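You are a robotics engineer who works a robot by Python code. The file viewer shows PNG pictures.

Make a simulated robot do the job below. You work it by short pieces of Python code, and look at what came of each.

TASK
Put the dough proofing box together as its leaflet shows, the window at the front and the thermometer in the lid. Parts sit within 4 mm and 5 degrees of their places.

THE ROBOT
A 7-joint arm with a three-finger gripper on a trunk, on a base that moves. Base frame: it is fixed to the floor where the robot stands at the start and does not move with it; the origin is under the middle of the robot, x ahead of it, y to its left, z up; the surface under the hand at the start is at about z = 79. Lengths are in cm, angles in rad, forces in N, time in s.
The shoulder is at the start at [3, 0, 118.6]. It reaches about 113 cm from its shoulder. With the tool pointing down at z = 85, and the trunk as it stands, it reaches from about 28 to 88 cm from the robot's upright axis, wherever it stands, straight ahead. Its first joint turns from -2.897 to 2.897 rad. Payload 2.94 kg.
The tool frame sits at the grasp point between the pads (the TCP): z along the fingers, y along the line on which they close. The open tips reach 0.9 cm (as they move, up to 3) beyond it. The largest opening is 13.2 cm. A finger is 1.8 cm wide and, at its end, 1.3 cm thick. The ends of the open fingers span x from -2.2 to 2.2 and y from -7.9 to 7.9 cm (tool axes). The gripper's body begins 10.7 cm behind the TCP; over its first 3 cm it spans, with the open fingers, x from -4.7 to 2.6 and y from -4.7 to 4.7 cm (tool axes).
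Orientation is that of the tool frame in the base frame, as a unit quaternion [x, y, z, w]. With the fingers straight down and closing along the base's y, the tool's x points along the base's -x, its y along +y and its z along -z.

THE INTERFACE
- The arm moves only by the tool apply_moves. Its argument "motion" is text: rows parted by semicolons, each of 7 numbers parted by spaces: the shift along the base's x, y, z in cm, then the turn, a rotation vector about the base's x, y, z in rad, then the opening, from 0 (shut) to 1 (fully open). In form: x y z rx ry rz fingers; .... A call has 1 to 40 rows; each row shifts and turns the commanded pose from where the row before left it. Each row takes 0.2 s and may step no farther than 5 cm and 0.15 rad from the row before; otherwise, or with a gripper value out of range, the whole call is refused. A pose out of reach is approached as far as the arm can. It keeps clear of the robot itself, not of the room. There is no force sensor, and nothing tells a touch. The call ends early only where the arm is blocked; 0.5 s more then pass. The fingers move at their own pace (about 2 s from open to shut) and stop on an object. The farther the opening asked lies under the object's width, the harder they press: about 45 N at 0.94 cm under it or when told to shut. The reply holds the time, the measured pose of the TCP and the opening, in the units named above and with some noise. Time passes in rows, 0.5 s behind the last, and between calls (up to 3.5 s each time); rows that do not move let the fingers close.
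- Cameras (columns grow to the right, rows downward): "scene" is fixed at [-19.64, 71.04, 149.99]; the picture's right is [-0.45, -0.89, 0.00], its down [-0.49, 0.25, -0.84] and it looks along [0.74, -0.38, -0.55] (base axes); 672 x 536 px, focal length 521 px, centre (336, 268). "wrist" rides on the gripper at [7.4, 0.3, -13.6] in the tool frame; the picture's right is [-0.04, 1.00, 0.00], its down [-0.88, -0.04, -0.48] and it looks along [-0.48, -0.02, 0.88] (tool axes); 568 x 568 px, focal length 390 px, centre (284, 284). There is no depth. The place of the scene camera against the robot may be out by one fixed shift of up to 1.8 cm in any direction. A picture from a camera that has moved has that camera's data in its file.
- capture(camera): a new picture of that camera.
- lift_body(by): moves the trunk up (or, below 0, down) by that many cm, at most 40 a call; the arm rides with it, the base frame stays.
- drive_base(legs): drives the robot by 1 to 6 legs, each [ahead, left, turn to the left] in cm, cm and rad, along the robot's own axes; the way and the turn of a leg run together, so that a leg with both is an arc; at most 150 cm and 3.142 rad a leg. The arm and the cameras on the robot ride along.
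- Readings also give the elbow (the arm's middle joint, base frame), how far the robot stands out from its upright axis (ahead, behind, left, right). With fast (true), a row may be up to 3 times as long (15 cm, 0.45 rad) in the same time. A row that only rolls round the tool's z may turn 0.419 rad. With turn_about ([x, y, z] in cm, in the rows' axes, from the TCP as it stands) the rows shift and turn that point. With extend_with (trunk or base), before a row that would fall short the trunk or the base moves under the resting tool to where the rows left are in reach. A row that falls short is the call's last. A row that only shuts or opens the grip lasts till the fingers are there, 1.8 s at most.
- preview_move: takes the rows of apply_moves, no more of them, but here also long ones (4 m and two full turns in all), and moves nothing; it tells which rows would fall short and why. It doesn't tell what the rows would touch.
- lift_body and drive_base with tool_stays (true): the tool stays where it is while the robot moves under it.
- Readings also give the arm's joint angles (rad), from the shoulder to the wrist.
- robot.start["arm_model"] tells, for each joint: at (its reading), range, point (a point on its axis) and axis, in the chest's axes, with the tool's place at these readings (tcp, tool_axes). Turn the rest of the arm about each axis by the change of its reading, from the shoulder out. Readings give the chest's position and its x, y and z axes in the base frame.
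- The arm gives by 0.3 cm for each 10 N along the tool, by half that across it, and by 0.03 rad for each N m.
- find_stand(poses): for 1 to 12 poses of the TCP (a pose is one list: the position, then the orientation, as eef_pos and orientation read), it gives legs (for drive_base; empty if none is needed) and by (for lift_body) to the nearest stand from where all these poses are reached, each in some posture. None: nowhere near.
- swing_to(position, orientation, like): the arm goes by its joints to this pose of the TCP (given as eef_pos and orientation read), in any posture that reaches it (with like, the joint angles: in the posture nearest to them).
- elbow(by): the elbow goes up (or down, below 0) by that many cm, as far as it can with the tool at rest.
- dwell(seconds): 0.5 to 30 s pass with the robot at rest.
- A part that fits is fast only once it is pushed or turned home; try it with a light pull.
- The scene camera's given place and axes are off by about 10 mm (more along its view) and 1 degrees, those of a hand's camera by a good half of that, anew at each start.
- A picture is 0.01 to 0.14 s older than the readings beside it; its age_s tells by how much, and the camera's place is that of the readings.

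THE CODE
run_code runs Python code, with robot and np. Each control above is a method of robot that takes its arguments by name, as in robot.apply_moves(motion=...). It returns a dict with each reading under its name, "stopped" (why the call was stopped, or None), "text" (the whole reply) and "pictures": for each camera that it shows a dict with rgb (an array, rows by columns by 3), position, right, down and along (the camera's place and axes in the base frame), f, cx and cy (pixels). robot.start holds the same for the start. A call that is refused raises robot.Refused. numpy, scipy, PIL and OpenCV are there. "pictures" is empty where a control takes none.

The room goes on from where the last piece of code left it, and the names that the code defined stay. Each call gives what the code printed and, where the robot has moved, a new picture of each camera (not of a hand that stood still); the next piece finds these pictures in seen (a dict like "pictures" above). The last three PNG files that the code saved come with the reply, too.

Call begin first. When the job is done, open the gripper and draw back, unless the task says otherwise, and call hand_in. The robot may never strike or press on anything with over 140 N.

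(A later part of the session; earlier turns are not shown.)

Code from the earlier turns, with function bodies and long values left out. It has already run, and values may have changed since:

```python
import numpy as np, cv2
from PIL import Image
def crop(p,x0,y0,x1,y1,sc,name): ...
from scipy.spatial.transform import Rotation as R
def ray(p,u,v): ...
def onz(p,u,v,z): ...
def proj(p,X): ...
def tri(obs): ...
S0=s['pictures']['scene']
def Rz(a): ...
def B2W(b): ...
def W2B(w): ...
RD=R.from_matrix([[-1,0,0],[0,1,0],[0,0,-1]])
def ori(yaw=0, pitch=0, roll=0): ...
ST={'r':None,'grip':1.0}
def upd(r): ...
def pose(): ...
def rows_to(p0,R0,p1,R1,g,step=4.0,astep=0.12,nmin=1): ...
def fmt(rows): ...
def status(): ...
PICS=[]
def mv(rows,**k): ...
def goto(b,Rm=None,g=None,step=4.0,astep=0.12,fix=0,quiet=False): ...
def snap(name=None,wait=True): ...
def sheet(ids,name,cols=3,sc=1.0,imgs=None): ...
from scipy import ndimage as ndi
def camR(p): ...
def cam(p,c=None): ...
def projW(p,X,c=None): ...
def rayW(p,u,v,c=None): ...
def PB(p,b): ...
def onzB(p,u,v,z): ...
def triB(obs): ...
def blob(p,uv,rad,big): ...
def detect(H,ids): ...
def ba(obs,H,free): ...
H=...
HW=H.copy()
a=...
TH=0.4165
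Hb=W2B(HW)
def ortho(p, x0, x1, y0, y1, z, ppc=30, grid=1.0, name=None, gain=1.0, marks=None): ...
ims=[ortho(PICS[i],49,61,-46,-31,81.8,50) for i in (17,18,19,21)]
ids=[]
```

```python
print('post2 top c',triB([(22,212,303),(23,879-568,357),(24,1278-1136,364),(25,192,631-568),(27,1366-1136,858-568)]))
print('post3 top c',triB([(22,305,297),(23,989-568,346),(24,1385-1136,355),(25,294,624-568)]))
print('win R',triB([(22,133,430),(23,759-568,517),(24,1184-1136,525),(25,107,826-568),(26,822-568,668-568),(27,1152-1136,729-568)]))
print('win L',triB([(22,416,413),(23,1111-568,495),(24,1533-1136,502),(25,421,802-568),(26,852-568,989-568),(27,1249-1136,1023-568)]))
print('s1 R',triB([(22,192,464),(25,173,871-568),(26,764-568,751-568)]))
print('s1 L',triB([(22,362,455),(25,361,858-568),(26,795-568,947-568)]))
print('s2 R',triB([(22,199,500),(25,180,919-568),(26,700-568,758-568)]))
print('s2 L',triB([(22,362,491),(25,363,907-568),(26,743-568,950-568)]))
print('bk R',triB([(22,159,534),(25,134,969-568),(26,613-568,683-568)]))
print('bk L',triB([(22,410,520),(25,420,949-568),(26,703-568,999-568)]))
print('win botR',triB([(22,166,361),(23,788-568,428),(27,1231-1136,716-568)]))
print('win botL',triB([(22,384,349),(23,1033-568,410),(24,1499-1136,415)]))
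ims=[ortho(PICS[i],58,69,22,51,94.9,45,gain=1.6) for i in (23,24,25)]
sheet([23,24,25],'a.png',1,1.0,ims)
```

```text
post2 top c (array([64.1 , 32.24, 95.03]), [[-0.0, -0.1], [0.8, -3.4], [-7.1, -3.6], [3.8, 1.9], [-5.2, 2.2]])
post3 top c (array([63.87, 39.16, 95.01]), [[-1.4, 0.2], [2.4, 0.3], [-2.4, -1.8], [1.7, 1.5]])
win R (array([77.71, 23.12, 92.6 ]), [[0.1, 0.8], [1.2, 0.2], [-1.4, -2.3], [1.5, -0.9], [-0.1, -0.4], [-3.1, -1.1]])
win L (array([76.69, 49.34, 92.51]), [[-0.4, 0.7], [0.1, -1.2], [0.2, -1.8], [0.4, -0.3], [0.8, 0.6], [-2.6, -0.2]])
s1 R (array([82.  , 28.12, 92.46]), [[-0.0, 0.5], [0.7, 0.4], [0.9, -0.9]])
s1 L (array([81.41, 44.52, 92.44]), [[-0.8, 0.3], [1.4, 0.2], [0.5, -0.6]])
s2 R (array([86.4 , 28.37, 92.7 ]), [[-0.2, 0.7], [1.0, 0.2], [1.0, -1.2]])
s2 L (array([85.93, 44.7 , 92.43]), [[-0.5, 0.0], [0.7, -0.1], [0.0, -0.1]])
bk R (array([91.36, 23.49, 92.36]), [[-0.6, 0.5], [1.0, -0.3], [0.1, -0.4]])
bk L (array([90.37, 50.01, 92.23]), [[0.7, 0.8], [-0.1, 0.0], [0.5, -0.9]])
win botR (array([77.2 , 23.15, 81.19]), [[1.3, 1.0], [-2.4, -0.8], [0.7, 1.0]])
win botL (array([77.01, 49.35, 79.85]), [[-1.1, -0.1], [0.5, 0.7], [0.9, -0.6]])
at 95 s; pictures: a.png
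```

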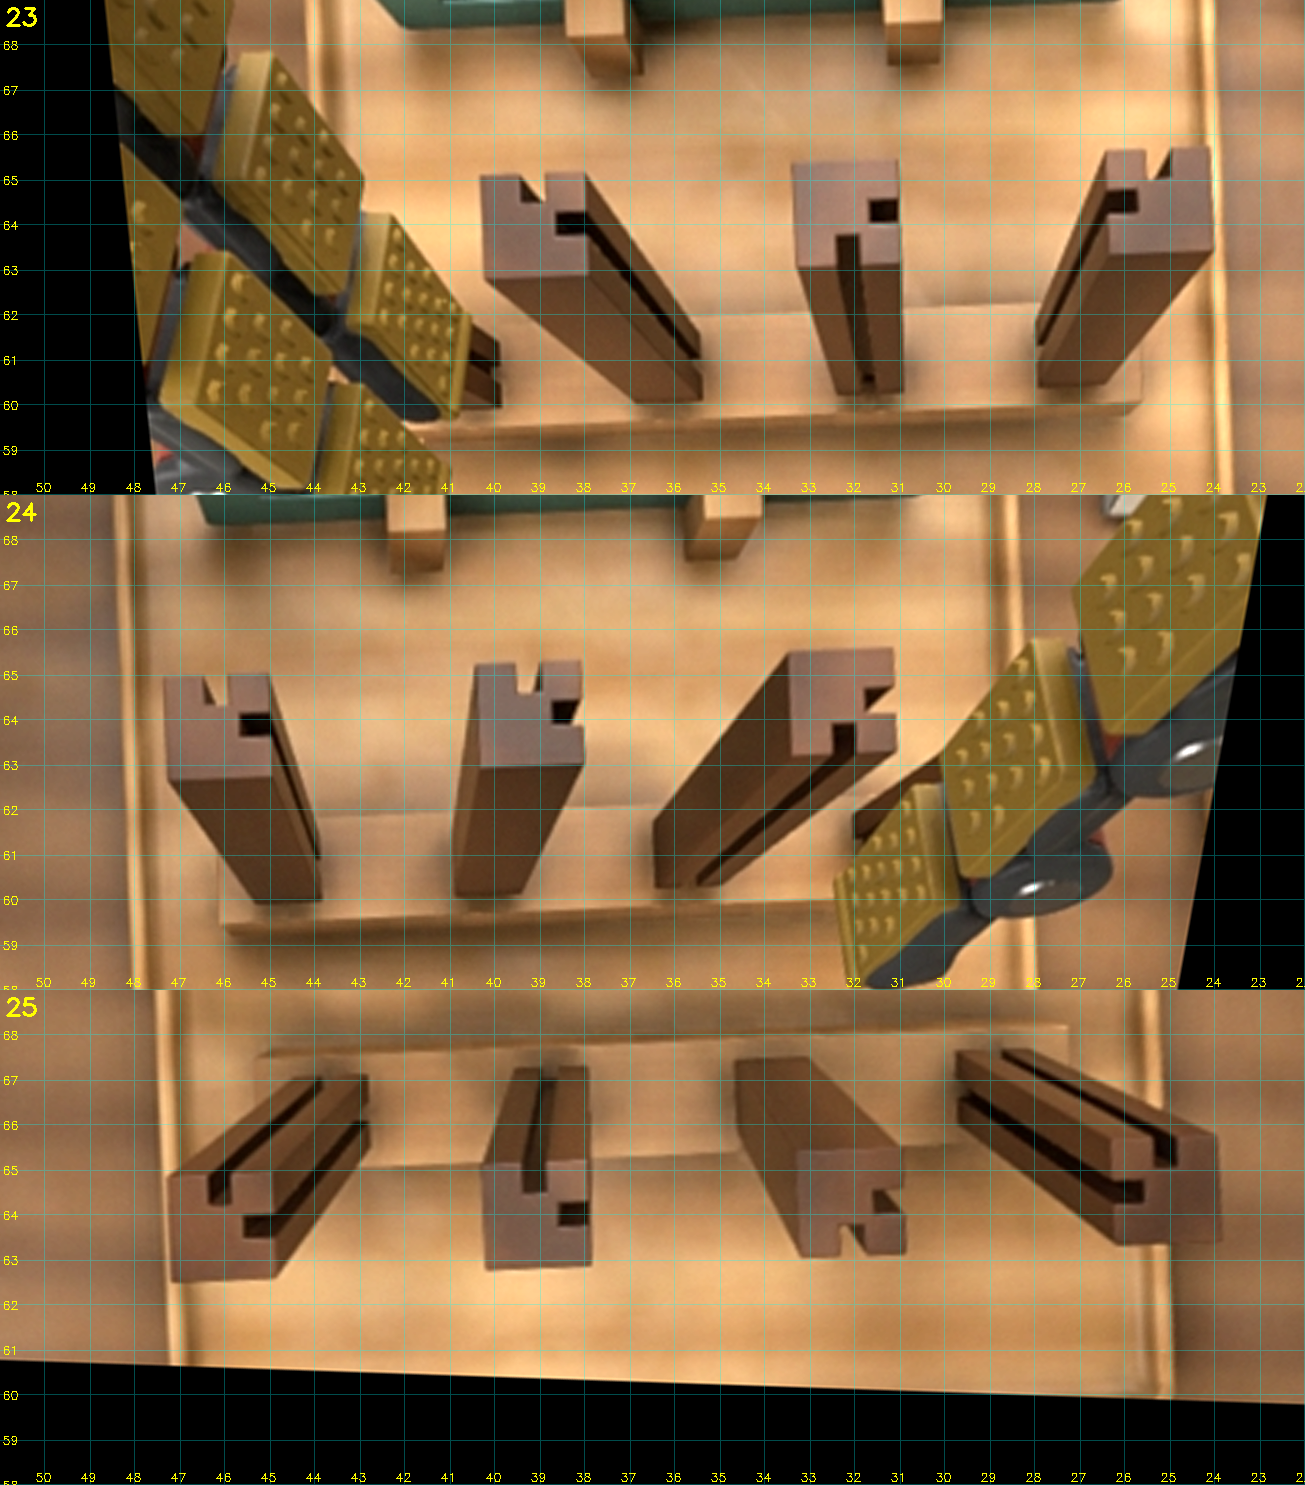

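```python
goto([50,30,116],ori(0,0))
goto([40,36,118],ori(-0.885,-0.45))
def grip(g,extra=0):
    ST['grip']=g
    r=mv([[0,0,0,0,0,0,g]]*(1+extra)); print('opening',r['opening']); return r
FS=[];FW=[]
for g in (1.0,0.8,0.6,0.4,0.2,0.0):
    grip(g); p=snap(); FW.append(p); sc=dict(robot.capture(camera='scene')['pictures']['scene']); FS.append(sc); status()
c=proj(S0,pose()[0]).astype(int); print(c)
sheet([10,8,6,4,2,0],'a.png',3,2.0,[f['rgb'][c[1]-190:c[1]+70,c[0]-130:c[0]+130] for f in FS])
sheet([p['id'] for p in FW],'b.png',3,1.0)
```

```text
t 98.6 B [ 50.    29.78 115.97] yaw 0.003 pitch 0.001 roll -0.006 open 13.22 q [-0.695, -0.061, 0.426, 1.749, -0.003, 1.026, 0.672] stopped None
t 100.9 B [ 40.15  36.04 118.09] yaw -0.886 pitch -0.444 roll 0.002 open 13.22 q [-0.681, -0.136, 0.429, 1.854, 0.515, 1.065, 1.272] stopped None
opening 13.22
pic 28
t 102.5 B [ 40.12  36.14 118.01] yaw -0.886 pitch -0.444 roll 0.002 open 13.22 q [-0.681, -0.136, 0.429, 1.854, 0.515, 1.065, 1.271] stopped None
opening 10.57
pic 29
t 103.9 B [ 40.07  36.07 118.14] yaw -0.889 pitch -0.444 roll -0.001 open 10.57 q [-0.681, -0.136, 0.429, 1.854, 0.515, 1.065, 1.278] stopped None
opening 7.87
pic 30
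t 105.4 B [ 40.02  36.18 118.01] yaw -0.891 pitch -0.444 roll -0.001 open 7.87 q [-0.682, -0.134, 0.429, 1.852, 0.515, 1.065, 1.278] stopped None
opening 5.3
pic 31
t 107.0 B [ 39.98  36.18 118.04] yaw -0.891 pitch -0.444 roll -0.001 open 5.3 q [-0.682, -0.134, 0.429, 1.852, 0.513, 1.066, 1.279] stopped None
opening 2.58
pic 32
t 108.5 B [ 40.19  36.2  118.1 ] yaw -0.887 pitch -0.445 roll 0.005 open 2.58 q [-0.681, -0.14, 0.429, 1.855, 0.515, 1.061, 1.274] stopped None
opening 0.0
pic 33
t 110.0 B [ 40.07  36.16 118.05] yaw -0.888 pitch -0.445 roll 0.003 open 0.0 q [-0.681, -0.138, 0.429, 1.855, 0.515, 1.061, 1.274] stopped None
[341 275]
at 110 s; pictures: scene, wrist, a.png, b.png
```

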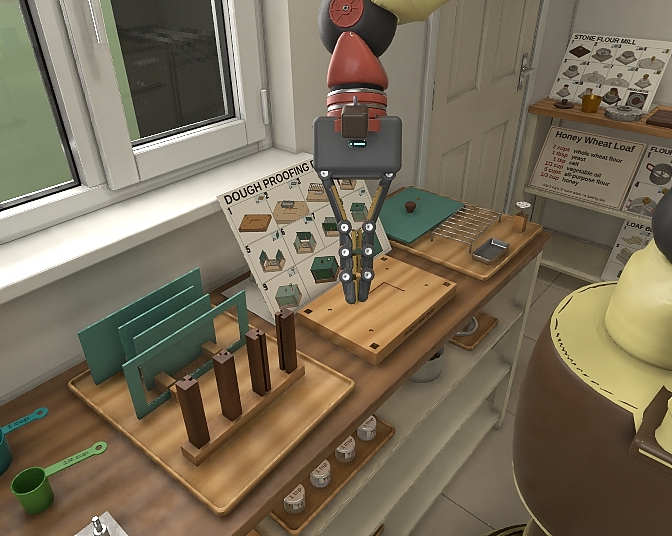

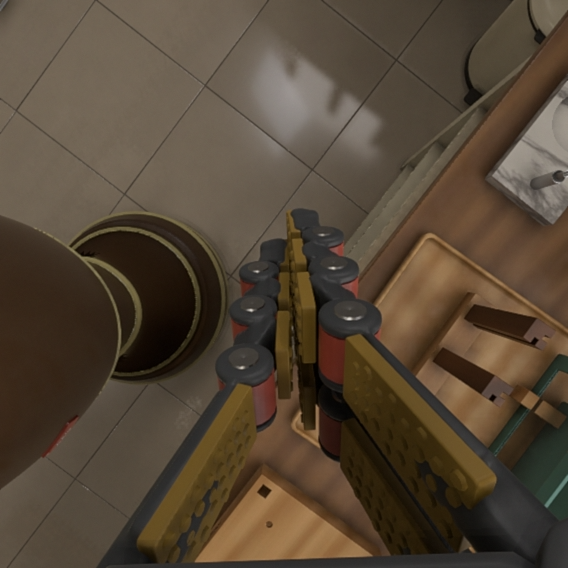

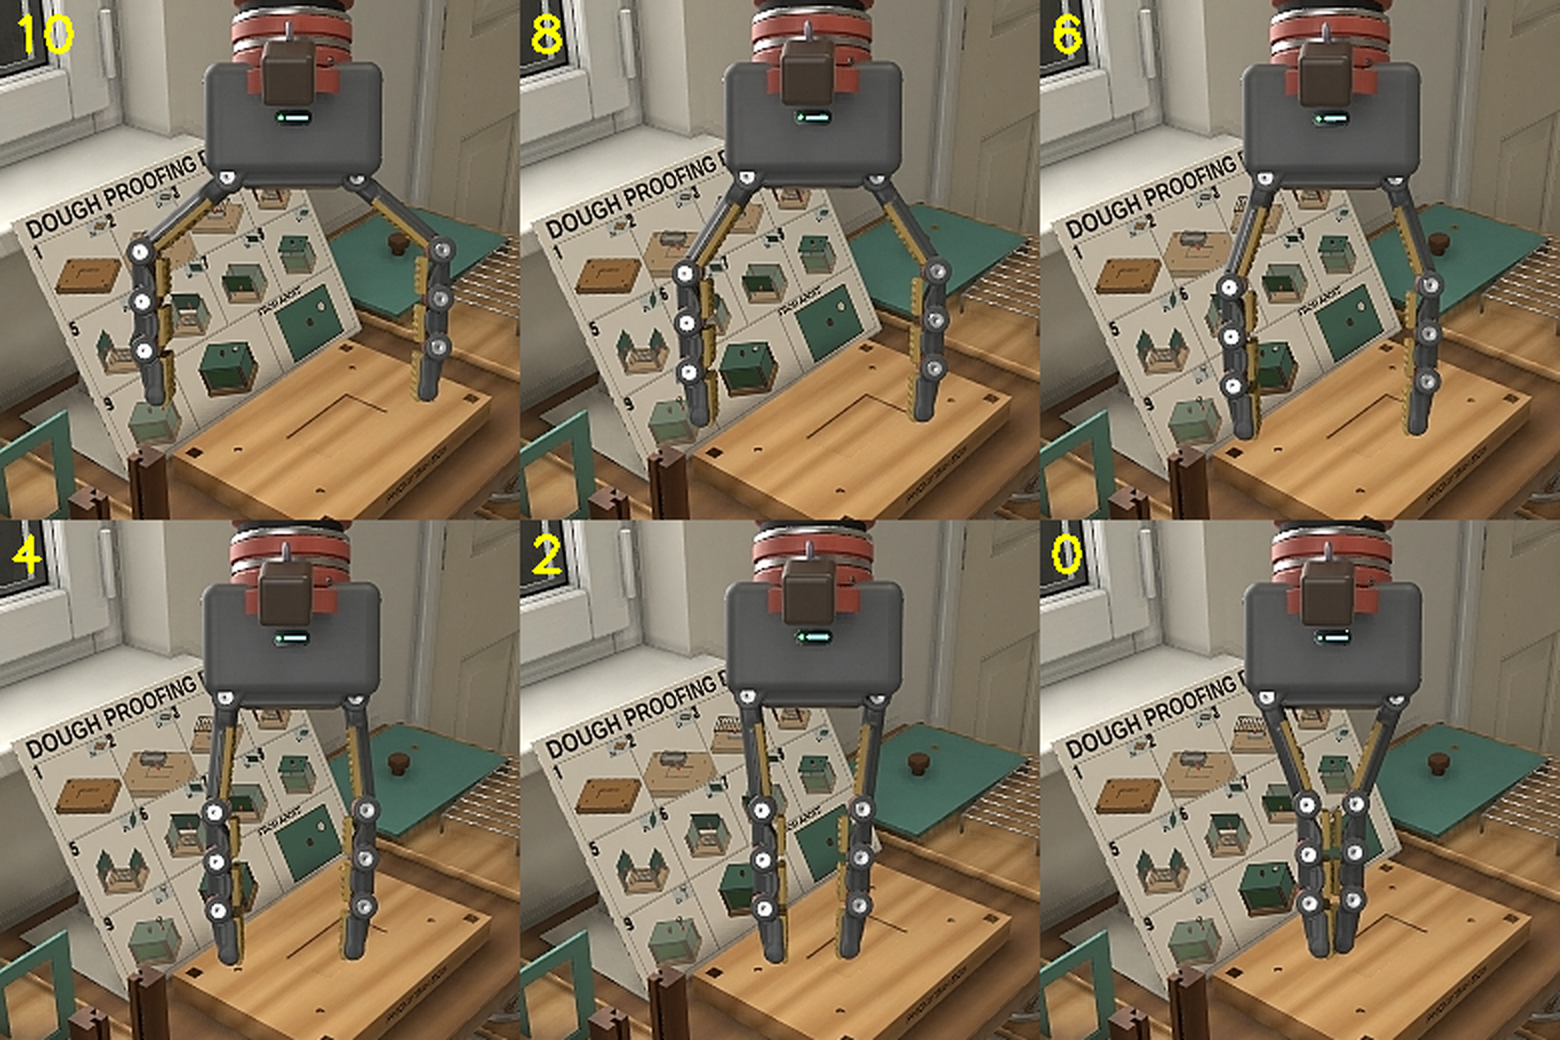

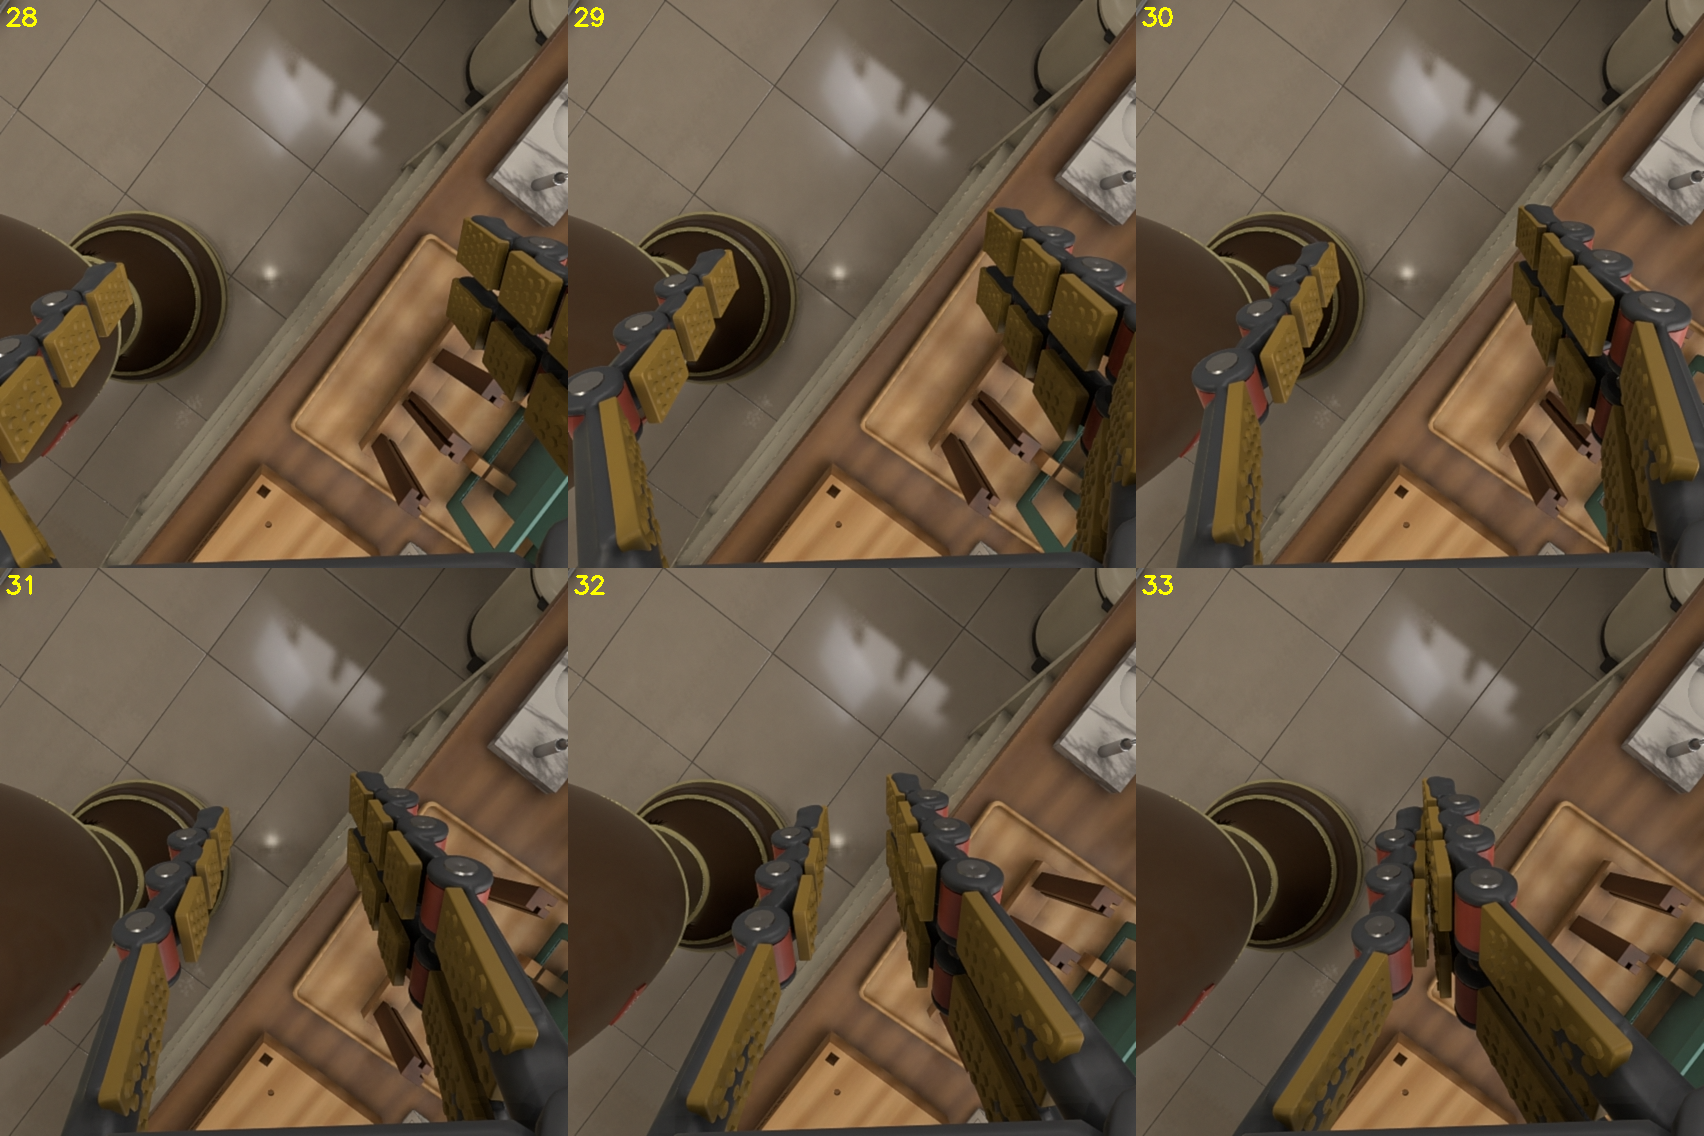

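```python
grip(0.62)
goto([56,10,112],ori(0,0))
goto([64,-3,100],ori(0,0))
def rd():
    p,Rm=pose(); e=(Rz(-TH)*Rm*RD.inv()).as_euler('ZYX'); return np.r_[W2B(p),e[0]*100,-e[1]*100,e[2]*100]
g=ST['grip']
print('dwell')
for i in range(4):
    upd(robot.dwell(seconds=0.5)); print(rd())
print('zero rows')
for i in range(8):
    mv([[0,0,0,0,0,0,g]]); print(rd())
print('dwell')
for i in range(3):
    upd(robot.dwell(seconds=0.5)); print(rd())
print('steps y 0.05')
for i in range(8):
    mv([list(B2W([0,0.05,0]))+[0,0,0,g]]); print(rd())
print('steps z -0.5')
for i in range(8):
    mv([list(B2W([0,0,-0.5]))+[0,0,0,g]]); print(rd())
```

```text
opening 8.18
t 114.5 B [ 55.98   9.89 111.92] yaw 0.001 pitch -0.003 roll 0.005 open 8.18 q [-0.244, -0.12, 0.497, 1.843, 0.009, 0.92, 0.213] stopped None
t 116.7 B [64.06 -2.96 99.89] yaw 0.003 pitch -0.002 roll 0.000 open 8.18 q [0.03, 0.143, 0.586, 1.688, 0.0, 0.723, -0.054] stopped None
dwell
[64.09 -2.95 99.89  0.26 -0.2   0.04]
[64.07 -2.95 99.89  0.26 -0.2   0.04]
[64.08 -2.94 99.89  0.26 -0.2   0.04]
[64.08 -2.94 99.9   0.26 -0.2   0.04]
zero rows
[ 63.94  -2.92 100.     0.26  -0.2    0.04]
[ 64.    -2.9  100.04   0.26  -0.2    0.04]
[ 63.99  -2.9  100.04   0.26  -0.2    0.04]
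[ 63.99  -2.91 100.04   0.26  -0.2    0.04]
[ 63.99  -2.91 100.04   0.26  -0.2    0.04]
[ 63.99  -2.91 100.04   0.26  -0.2    0.04]
[ 63.99  -2.91 100.04   0.26  -0.2    0.04]
[ 63.99  -2.9  100.04   0.26  -0.2    0.04]
dwell
[ 63.99  -2.91 100.04   0.26  -0.2    0.04]
[ 63.99  -2.91 100.04   0.26  -0.2    0.04]
[ 63.99  -2.91 100.04   0.26  -0.2    0.04]
steps y 0.05
[ 63.99  -2.91 100.04   0.26  -0.2    0.04]
[ 63.99  -2.91 100.04   0.26  -0.2    0.04]
[ 63.97  -2.86 100.04   0.26  -0.2    0.04]
[ 63.98  -2.85 100.04   0.26  -0.2    0.04]
[ 63.95  -2.73 100.06   0.26  -0.2    0.04]
[ 63.98  -2.7  100.01   0.26  -0.2    0.04]
[63.99 -2.57 99.95  0.26 -0.2   0.04]
[63.99 -2.57 99.95  0.26 -0.2   0.04]
steps z -0.5
[64.11 -2.51 99.51  0.26 -0.39  0.08]
[64.01 -2.54 98.98  0.26 -0.39  0.08]
[64.03 -2.52 98.49  0.26 -0.39  0.08]
[64.09 -2.38 98.11  0.26 -0.2   0.04]
[63.99 -2.54 97.6   0.26 -0.39  0.08]
[64.04 -2.57 97.1   0.26 -0.2   0.04]
[63.97 -2.55 96.49  0.26 -0.2   0.04]
[63.91 -2.39 95.85  0.26 -0.39  0.08]
at 132 s; pictures: scene, wrist
```

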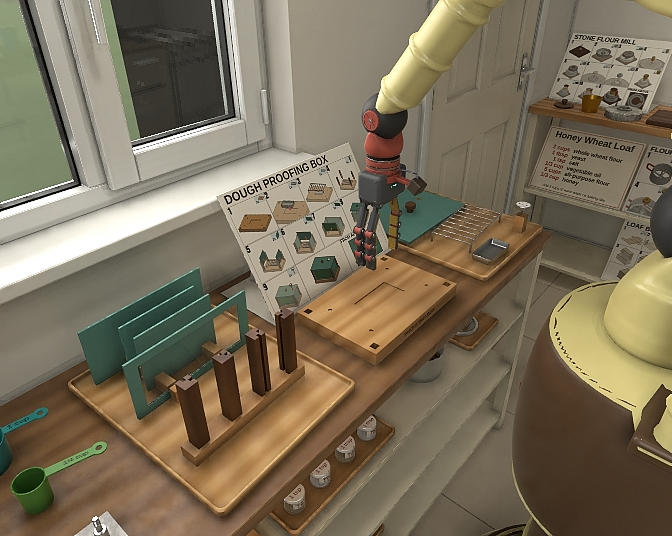

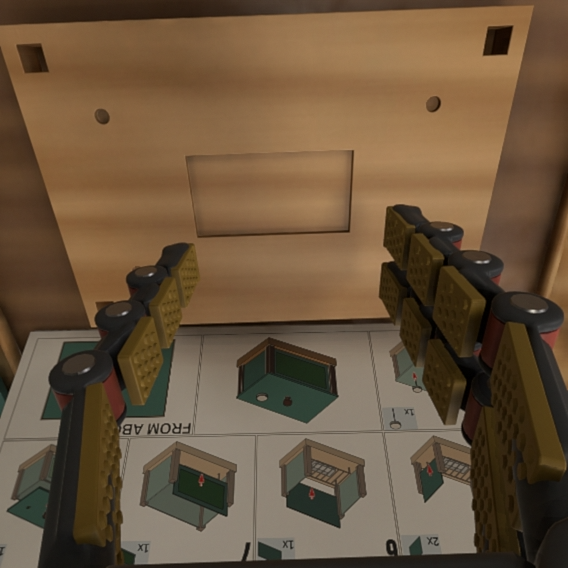

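```python
# nominal camera mount in tool frame (so the precise camera data give the tool pose)
Rs=R.from_matrix([R.from_quat(p['quat']).as_matrix().T@camR(p) for p in PICS]); RM=Rs.mean()
TM=np.mean([(camR(p)@RM.as_matrix().T).T@(np.array(p['position'])-p['tcp']) for p in PICS],0)
print(TM,np.std([(camR(p)@RM.as_matrix().T).T@(np.array(p['position'])-p['tcp']) for p in PICS],0),np.round((Rs*RM.inv()).as_rotvec().std(0),4).tolist())
def toolB(p):
    Rt=R.from_matrix(camR(p))*RM.inv()
    return W2B(np.array(p['position'])-Rt.apply(TM)), Rz(-TH)*Rt
def ypr(RB):
    e=(RB*RD.inv()).as_euler('ZYX'); return np.array([e[0],-e[1],e[2]])
CMD={'p':B2W([64.0,-2.5,96.03]),'R':ori(0.0026,-0.0025,0.0005)}
def resync():
    p,Rm=pose(); CMD['p']=p; CMD['R']=Rm
def status():
    p,Rm=pose(); r=ST['r']; e=ypr(Rz(-TH)*Rm)
    er=W2B(p-CMD['p']); ea=W2B((Rm*CMD['R'].inv()).as_rotvec())
    print('t',r['t'],'B',W2B(p),'ypr %.3f %.3f %.3f'%tuple(e),'err',er,'aerr',np.round(ea,3).tolist(),'open',r['opening'],r['stopped'] or '')
def goto(b,Rm=None,g=None,step=4.0,astep=0.12,settle=0,quiet=False):
    if g is not None: ST['grip']=g
    if Rm is None: Rm=CMD['R']
    p1=B2W(b)
    rows=rows_to(CMD['p'],CMD['R'],p1,Rm,ST['grip'],step,astep)+[[0,0,0,0,0,0,ST['grip']]]*settle
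    r=mv(rows)
    CMD['p']=p1; CMD['R']=Rm
    if not quiet or r['stopped']: status()
    if r['stopped']:
        print(r['text']); resync(); raise RuntimeError('stopped')
    return r
def cmdB(): return W2B(CMD['p'])
def rel(d,**k): return goto(cmdB()+np.array(d,float),**k)
def gw(w): return float(np.clip(w/13.22,0,1))
def ext(w): return 3.0-5.6+np.sqrt(5.6**2-(w/2-2.25)**2)
def draw(p,polys,sc=2,box=None,col=(255,0,0),gain=1.0,closed=True):
    x0,y0,x1,y1=box if box is not None else (0,0,568,568)
    im=np.array(Image.fromarray(p['rgb']).crop((x0,y0,x1,y1)).resize((int((x1-x0)*sc),int((y1-y0)*sc)),Image.BICUBIC))
    im=np.clip(im.astype(float)*gain,0,255).astype(np.uint8)
    for poly in polys:
        uv=(PB(p,poly)-[x0,y0])*sc-0.5
        if uv.ndim==1: cv2.circle(im,tuple((uv*16).astype(int).tolist()),32,col,1,cv2.LINE_AA,4)
        else: cv2.polylines(im,[(uv*16).astype(np.int32)],closed,col,1,cv2.LINE_AA,4)
    return im
def rect(c,a,b,yaw=0):
    return np.array(c,float)+Rz(yaw).apply([[a/2,b/2,0],[-a/2,b/2,0],[-a/2,-b/2,0],[a/2,-b/2,0]])
def save(im,name): Image.fromarray(im).save(name)
def zoom(p,box,sc,gain=1.0,tick=10):
    im=draw(p,[],sc,box,gain=gain); x0,y0,x1,y1=box
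    for u in range((x0//tick+1)*tick,x1,tick):
        cv2.line(im,(int((u-x0)*sc),0),(int((u-x0)*sc),6),(255,255,0),1); cv2.putText(im,str(u),(int((u-x0)*sc)-12,18),0,0.38,(255,255,0),1)
    for v in range((y0//tick+1)*tick,y1,tick):
        cv2.line(im,(0,int((v-y0)*sc)),(6,int((v-y0)*sc)),(255,255,0),1); cv2.putText(im,str(v),(8,int((v-y0)*sc)+4),0,0.38,(255,255,0),1)
    return im
goto([56,-10,100],ori(0,0),g=1.0)
goto([50,-40.05,92],ori(0,0.3),settle=2); pa=snap()
goto([55.4,-40.05,90],ori(0,0),settle=2); pb=snap()
goto([55.4,-40.05,86],ori(0,0),settle=2); pc=snap()
save(zoom(pa,(150,150,450,400),4,tick=20),'a.png')
ims=[ortho(q,50,62,-47,-33,81.6,50) for q in (pb,pc)]
sheet([pb['id'],pc['id']],'b.png',2,1.0,ims)
```

```text
[  7.38   0.39 -13.67] [0.12 0.11 0.1 ] [0.0017, 0.001, 0.0011]
t 133.3 B [ 55.91 -10.15  99.9 ] ypr 0.001 -0.000 -0.002 err [-0.09 -0.15 -0.1 ] aerr [-0.002, 0.0, 0.001] open 13.22 
t 136.3 B [ 50.07 -40.02  91.9 ] ypr 0.003 0.300 0.004 err [ 0.07  0.03 -0.1 ] aerr [0.004, -0.0, 0.004] open 13.22 
pic 34
t 138.2 B [ 55.32 -40.07  89.89] ypr 0.003 0.003 0.005 err [-0.08 -0.02 -0.11] aerr [0.005, -0.003, 0.003] open 13.22 
pic 35
t 139.7 B [ 55.4  -40.09  85.91] ypr 0.003 0.003 0.005 err [-0.   -0.04 -0.09] aerr [0.005, -0.003, 0.003] open 13.22 
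pic 36
at 140 s; pictures: scene, wrist, a.png, b.png
```

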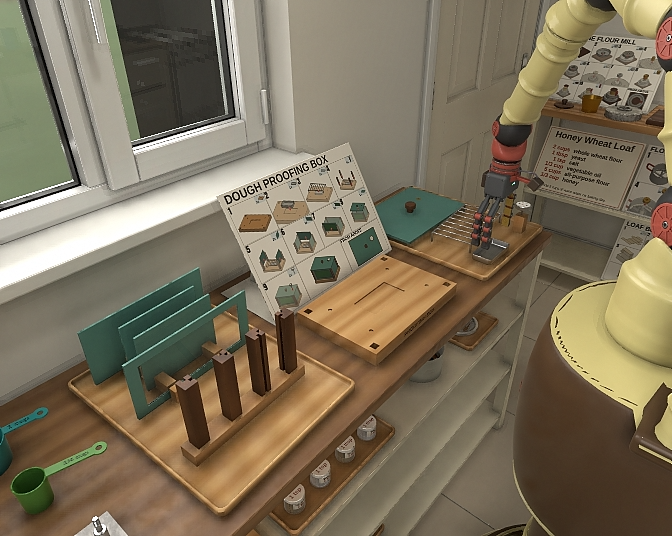

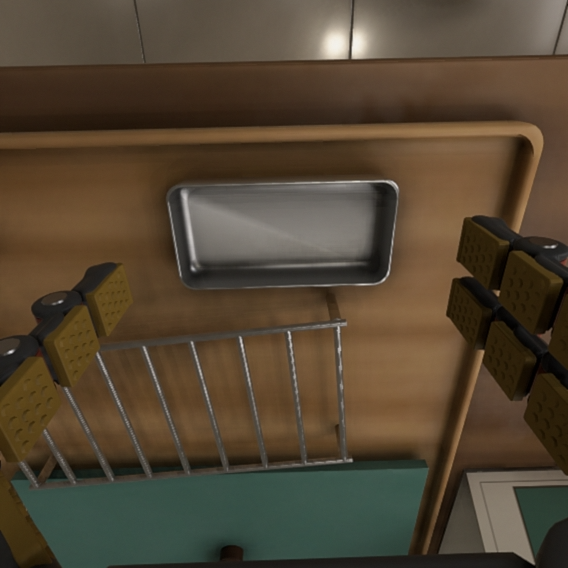

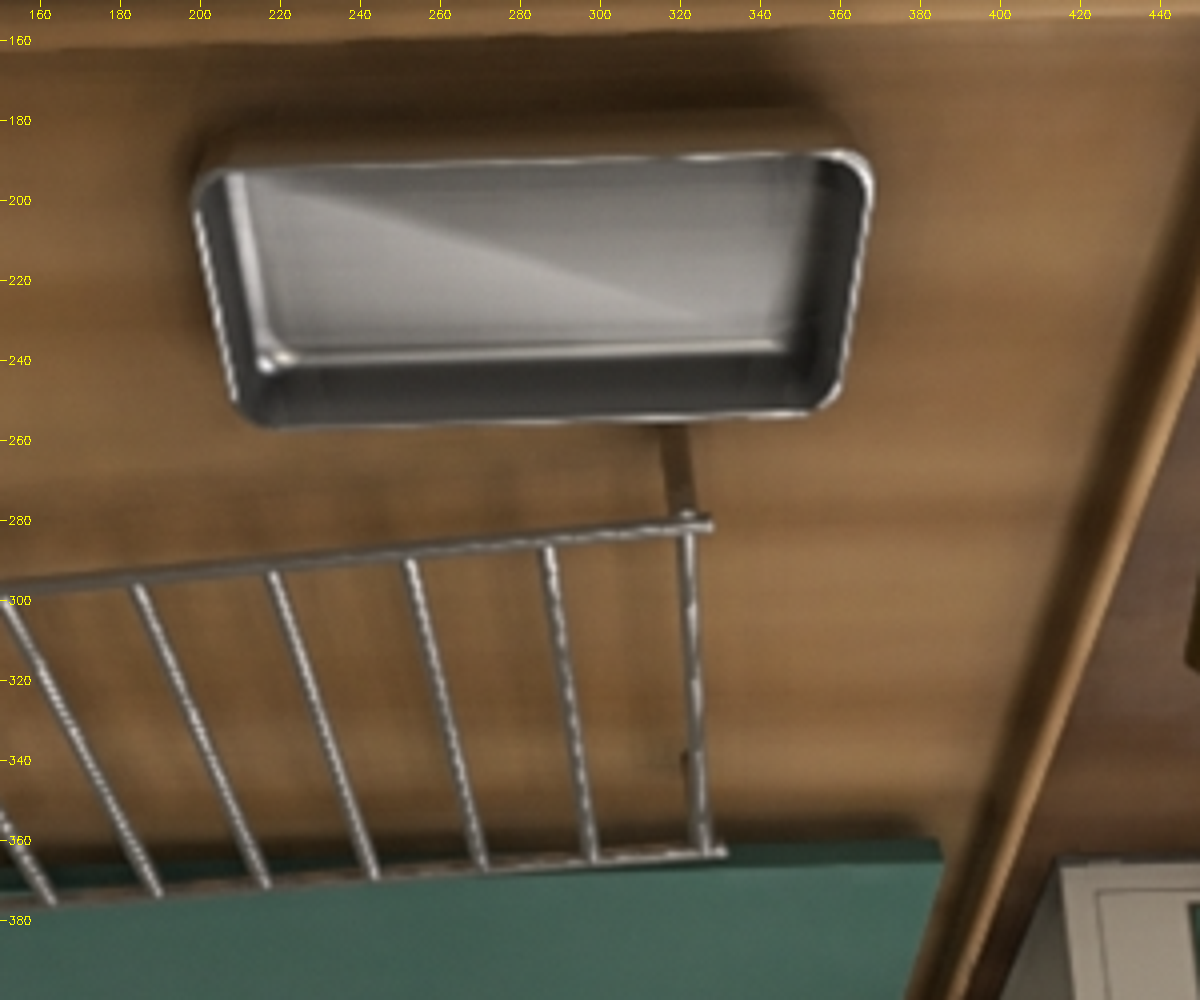

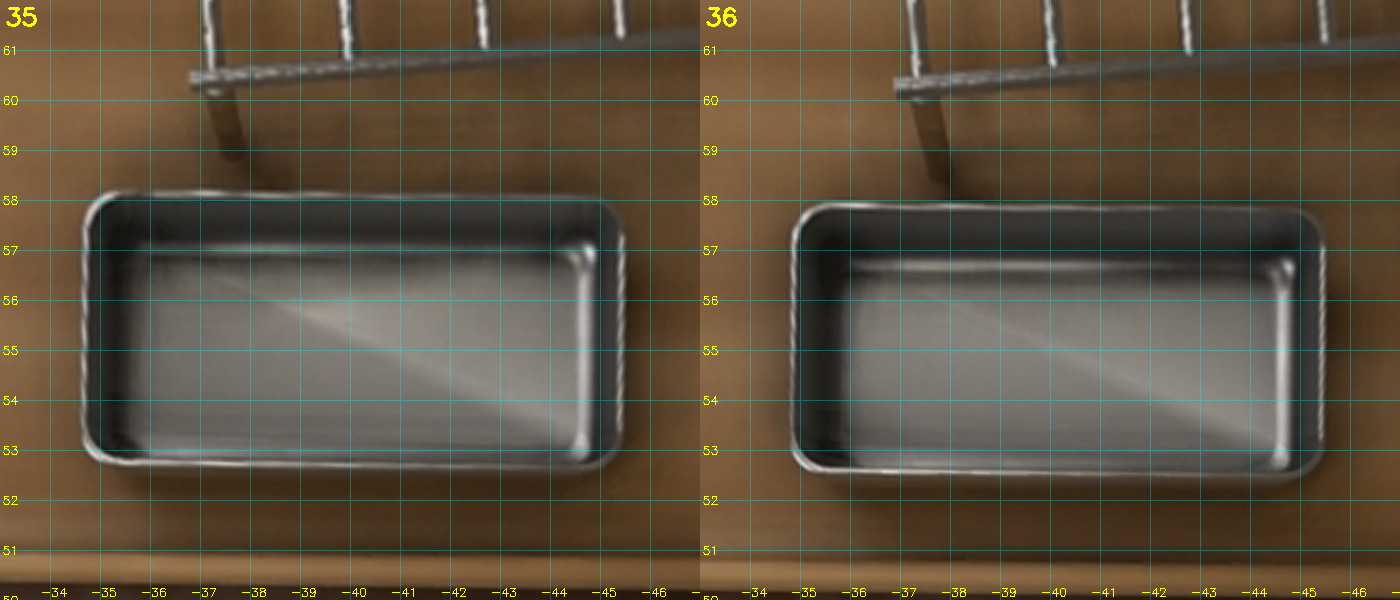

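```python
for p in PICS:
    tb,Rb=toolB(p); 
    print(p['id'],W2B(p['tcp']),tb-W2B(p['tcp']),(W2B((Rz(TH)*Rb*R.from_quat(p['quat']).inv()).as_rotvec())*100),p['age_s'])
print(robot.capture(camera='wrist')['pictures']['wrist']['position'],PICS[-1]['position'])
r=robot.dwell(seconds=0.5); print(r['eef_pos'],r['pictures'].keys())
r=robot.apply_moves(motion='0 0 0 0 0 0 1'); print(r['eef_pos'],r['pictures'].keys())
```

```text
0 [ 74.22   5.75 101.65] [-0.05  0.09  0.26] [-0.26 -0.07 -0.23] 0.116
1 [ 73.59 -10.26 102.32] [ 0.07  0.12 -0.01] [-0.07  0.06 -0.13] 0.122
2 [70.9  -7.3  94.94] [ 0.04  0.13 -0.1 ] [-0.04  0.1  -0.02] 0.098
3 [ 58.84  -3.45 100.06] [0.06 0.08 0.1 ] [ 0.1  -0.02  0.03] 0.124
4 [ 65.91  -3.47 102.03] [0.1  0.03 0.14] [0.12 0.04 0.01] 0.119
5 [ 59.86  -5.73 103.09] [0.13 0.12 0.09] [-0.16 -0.14 -0.16] 0.106
6 [ 61.93  -7.55 104.16] [ 0.2  0.1 -0.1] [-0.27 -0.12  0.19] 0.127
7 [ 61.96  -1.35 103.98] [ 0.11  0.07 -0.14] [ 0.06  0.07 -0.04] 0.098
8 [ 63.41  -4.97 103.84] [0.21 0.27 0.05] [-0.14  0.06  0.11] 0.118
9 [ 62.02  -3.62 100.06] [ 0.12  0.05 -0.18] [-0.13 -0.12 -0.08] 0.129
10 [ 59.79  -1.41 103.05] [-0.03  0.21  0.08] [-0.05 -0.09 -0.01] 0.128
11 [ 62.07   0.47 104.  ] [-0.08  0.28 -0.11] [-0.06 -0.14  0.05] 0.13
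12 [ 61.83  -5.5  103.93] [-0.    0.23  0.01] [-0.04  0.13  0.05] 0.104
13 [ 63.46  -2.16 104.06] [-0.02  0.15 -0.04] [ 0.05 -0.09  0.01] 0.124
14 [61.86 -3.4  99.96] [-0.01 -0.03  0.06] [0.02 0.21 0.03] 0.122
15 [55.12 -3.47 96.91] [-0.15 -0.    0.17] [-0.   -0.22  0.13] 0.107
16 [60.86 -3.67 95.03] [ 0.14  0.11 -0.18] [-0.07 -0.08  0.21] 0.111
17 [ 59.89 -39.93 108.25] [ 0.01  0.16 -0.1 ] [ 0.19  0.05 -0.01] 0.114
18 [ 54.2  -35.73  97.9 ] [0.01 0.11 0.14] [-0.09 -0.2  -0.15] 0.12
19 [ 58.01 -46.94 100.07] [-0.07  0.06  0.03] [0.37 0.03 0.  ] 0.112
20 [ 76.09 -42.17 103.89] [-0.04  0.06  0.01] [ 0.27 -0.09 -0.07] 0.12
21 [ 57.94 -35.93 100.06] [-0.    0.04 -0.09] [-0.06 -0.12 -0.01] 0.104
22 [ 58.2   38.02 107.91] [-0.1  -0.01  0.05] [ 0.21  0.13 -0.13] 0.131
23 [ 57.96  30.95 103.13] [ 0.03 -0.11 -0.04] [ 0.11 -0.09 -0.24] 0.105
24 [ 57.92  41.84 102.85] [ 0.09 -0.02 -0.06] [ 0.   -0.1   0.02] 0.129
25 [ 76.18  37.96 110.07] [-0.16  0.03  0.15] [-0.04  0.12  0.21] 0.116
26 [ 76.01  30.08 106.18] [ 0.02  0.18 -0.11] [-0.1   0.03 -0.08] 0.099
27 [ 59.82  27.12 105.95] [-0.05  0.08 -0.06] [-0.04  0.21 -0.04] 0.098
28 [ 40.12  36.14 118.01] [-0.07  0.03  0.08] [0.09 0.03 0.16] 0.104
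29 [ 40.07  36.07 118.14] [ 0.1  -0.01 -0.1 ] [-0.03  0.03 -0.22] 0.124
30 [ 40.02  36.18 118.01] [-0.03  0.08  0.06] [-0.12  0.15  0.09] 0.128
31 [ 39.98  36.18 118.04] [-0.02  0.09  0.06] [-0.22  0.26  0.1 ] 0.098
32 [ 40.19  36.2  118.1 ] [-0.12 -0.15 -0.04] [-0.13  0.18  0.02] 0.101
33 [ 40.07  36.16 118.05] [ 0.05 -0.01 -0.04] [-0.09 -0.15  0.03] 0.121
34 [ 50.04 -40.05  91.91] [-0.01 -0.07  0.15] [-0.09  0.   -0.22] 0.114
35 [ 55.32 -40.07  89.91] [0.05 0.06 0.17] [ 0.09 -0.09  0.06] 0.13
36 [ 55.4  -40.1   85.91] [-0.11 -0.01 -0.01] [-0.07  0.06  0.07] 0.123
[ 59.89 -17.03  99.55] [ 59.89 -17.03  99.55]
[66.9, -14.26, 85.9] dict_keys([])
[66.9, -14.26, 85.9] dict_keys([])
at 141 s; pictures: scene, wrist
```

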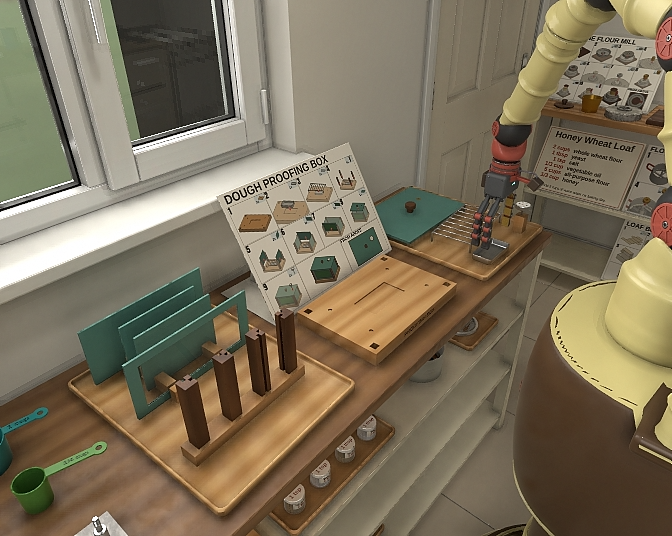

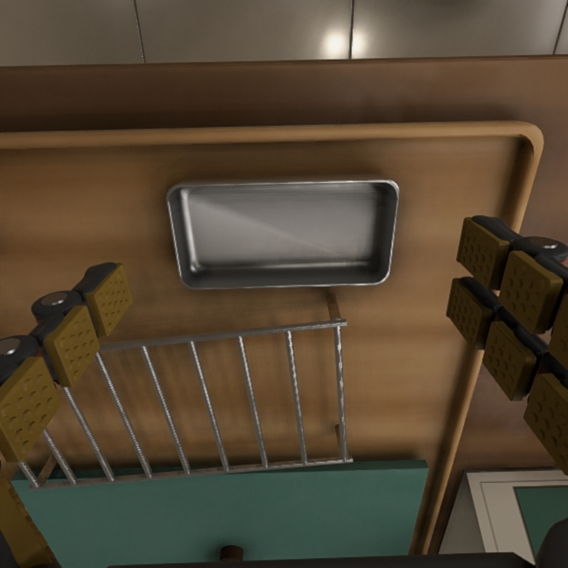

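```python
_snap0=snap
def snap(name=None,wait=True):
    p=_snap0(name,wait); p['cp']=CMD['p'].copy(); p['cR']=CMD['R']; return p
for q in (pa,pb,pc): pass
goto([55.4,-40.05,98],ori(0,0),quiet=True)
rng=np.random.default_rng(0)
cal2=[]
for b,yaw,pit in [([61,-3.4,98],0,0),([61,-3.4,96],0,0),([63,-2,96],0,0),([60,-4,97],0,0),([62,-3,99],0,-0.1),([62,-3,97],0,-0.1),([61,-3.4,98],0,0),([64,-5,101],1.57,0),([64,-7,100],1.57,0),([63,-6,99],1.57,-0.1),([62,-3,98],0.6,-0.1),([62,-3,98],-0.6,-0.1),([64,-1,101],-1.57,0),([64,1,100],-1.57,0),([63,0,99],-1.57,-0.1),([61,-3.4,98],0,0)]:
    goto(b,ori(yaw,pit),quiet=True,settle=1); cal2.append(snap()['id'])
def variant(p,w):
    # w = weights of (camera data, tcp reading, commanded)
    tb,Rb=toolB(p); Ps=[B2W(tb),p['tcp'],p.get('cp',p['tcp'])]; Rs=[Rz(TH)*Rb,R.from_quat(p['quat']),p.get('cR',R.from_quat(p['quat']))]
    wp,wr=w
    P=sum(a*b for a,b in zip(wp,Ps))/sum(wp); Rt=R.concatenate(Rs).mean(weights=np.array(wr)+1e-9)
    M=(Rt*RM).as_matrix(); q=dict(p); q['position']=P+Rt.apply(TM); q['right'],q['down'],q['along']=M[:,0],M[:,1],M[:,2]
    return q
obs2=detect(HW,cal2); print(len(obs2))
RAW=list(PICS)
for nm,w in [('cam',((1,0,0),(1,0,0))),('tcp',((0,1,0),(0,1,0))),('cmd',((0,0,1),(0,0,1))),('cam+tcp',((1,1,0),(1,1,0))),('cmdpos,readrot',((0,0,1),(1,1,0))),('allpos,readrot',((1,1,1),(1,1,0))),('allpos2,readrot',((1,1,2),(1,1,0))),('all',((1,1,1),(1,1,1)))]:
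    PICS=[variant(p,w) for p in RAW]
    c,H2,res2,rr=ba(obs2,HW,[0,1,2,3,4,5]); print(nm,np.round(c[:6],4).tolist(),'rms %.2f'%np.sqrt((res2**2).mean()),W2B(H2[:4].mean(0)))
PICS=RAW
```

```text
pic 37
pic 38
pic 39
pic 40
pic 41
pic 42
pic 43
pic 44
pic 45
pic 46
pic 47
pic 48
pic 49
pic 50
pic 51
pic 52
111
cam [-0.4336, 0.1385, 0.109, -0.0016, 0.0099, -0.0006] rms 1.20 [64.23 -3.44 82.79]
tcp [-0.6988, -0.1903, 0.19, -0.0049, 0.0172, -0.0056] rms 0.87 [64.2  -3.52 82.22]
cmd [-0.5993, 0.3296, 0.1276, 0.0035, 0.0151, 0.0026] rms 0.75 [64.27 -3.49 82.87]
cam+tcp [-0.5995, -0.0038, 0.136, -0.0037, 0.0156, -0.0078] rms 0.74 [64.21 -3.47 82.6 ]
cmdpos,readrot [-0.6168, 0.2315, 0.1006, 0.002, 0.016, -0.0108] rms 0.59 [64.27 -3.52 82.71]
allpos,readrot [-0.5915, 0.0717, 0.1436, -0.0016, 0.0152, -0.0083] rms 0.62 [64.23 -3.49 82.61]
allpos2,readrot [-0.5878, 0.111, 0.1437, -0.0005, 0.0151, -0.0088] rms 0.58 [64.24 -3.5  82.63]
all [-0.5767, 0.1223, 0.1567, -0.0006, 0.0147, -0.004] rms 0.60 [64.23 -3.48 82.67]
at 175 s; pictures: scene, wrist
```

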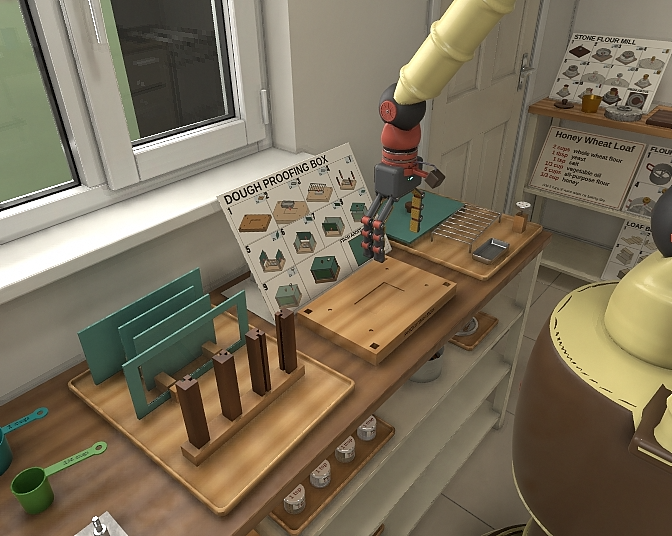

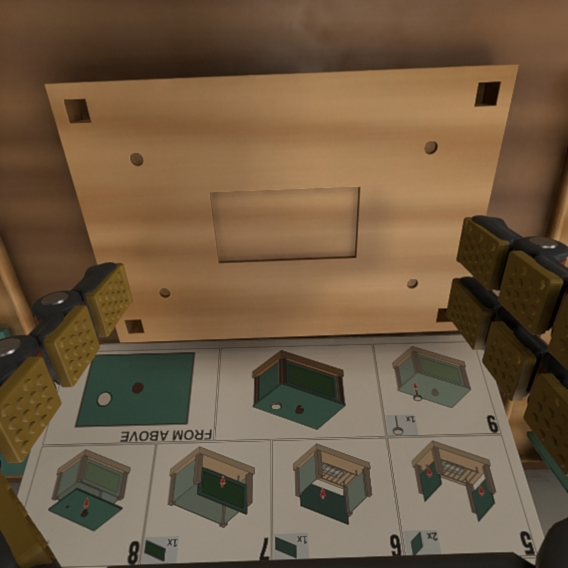

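```python
def fuse(p):
    if 'raw' in p: return p
    q=variant(p,((1,1,2 if 'cp' in p else 0),(1,1,0.3 if 'cp' in p else 0))); q['raw']=p; return q
PICS=[fuse(p) for p in PICS]
def snap(name=None,wait=True):
    p=_snap0(name,wait); p['cp']=CMD['p'].copy(); p['cR']=CMD['R']; PICS[-1]=fuse(p); return PICS[-1]
def gimg(p):
    if 'g' not in p: p['g']=[ndi.spline_filter(ndi.gaussian_filter(np.log(p['rgb'][...,k].astype(float)+60),0.5),3) for k in range(3)]
    return p['g']
def edges(p,pf,segs,rad=3.0,spacing=3.0,trim=2.5,thr=0.03,mask=None):
    """pf: 3D->px. returns list of (seg index, t, measured px, normal)"""
    G=gimg(p); out=[]
    for si,(a,b) in enumerate(segs):
        a=np.array(a,float);b=np.array(b,float)
        ua,ub=pf(a),pf(b); L=np.linalg.norm(ub-ua)
        if L<2*trim+1 or L>3000: continue
        n=max(2,int((L-2*trim)/spacing)+1); ts=np.linspace(trim/L,1-trim/L,n)
        uv=pf(a+ts[:,None]*(b-a)); d=(ub-ua)/L; nr=np.array([-d[1],d[0]])
        ss=np.arange(-rad-0.5,rad+0.51,0.25)
        prof=0
        for k in range(3):
            acc=0
            for o in (-1,0,1):
                Q=uv[:,None,:]+ss[None,:,None]*nr+o*d-0.5
                acc=acc+ndi.map_coordinates(G[k],[Q[...,1],Q[...,0]],order=3,prefilter=False,mode='nearest')/3
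            prof=prof+np.gradient(acc,0.25,axis=1)**2/3
        prof=np.sqrt(prof)
        for i in range(n):
            if not(4<uv[i,0]<p['rgb'].shape[1]-4 and 4<uv[i,1]<p['rgb'].shape[0]-4): continue
            if mask is not None and mask[int(uv[i,1]),int(uv[i,0])]: continue
            w=prof[i]*np.exp(-0.5*(ss/(rad*1.2))**2); j=int(np.argmax(w))
            while 0<j<len(ss)-1 and max(prof[i,j-1],prof[i,j+1])>prof[i,j]: j+=1 if prof[i,j+1]>prof[i,j-1] else -1
            if j<1 or j>len(ss)-2 or prof[i,j]<thr: continue
            y0,y1,y2=prof[i,j-1:j+2]; s_=ss[j]+0.25*0.5*(y0-y2)/(y0-2*y1+y2-1e-12)
            out.append((si,ts[i],uv[i]+s_*nr,nr))
    if not out: return None
    return np.array([o[0] for o in out]),np.array([o[1] for o in out]),np.array([o[2] for o in out]),np.array([o[3] for o in out])
def eres(E,pf,segs):
    si,t,m,nr=E; S=np.array(segs,float); X=S[si,0]+t[:,None]*(S[si,1]-S[si,0])
    return ((pf(X)-m)*nr).sum(1)
def loop(P): return [(P[i],P[(i+1)%len(P)]) for i in range(len(P))]
# finger mask for the open hand
FM=np.zeros((568,568),np.uint8)
cv2.fillPoly(FM,[np.array([[0,330],[25,295],[85,258],[128,255],[138,305],[100,345],[60,430],[30,480],[65,568],[0,568]]),np.array([[455,208],[500,210],[568,238],[568,500],[520,440],[480,380],[440,320]]),np.array([[0,548],[568,540],[568,568],[0,568]])],1)
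ortho(PICS[52],52,77,-21,14,82.4,40,name='a.png')
```

```text
at 175 s; pictures: a.png
```

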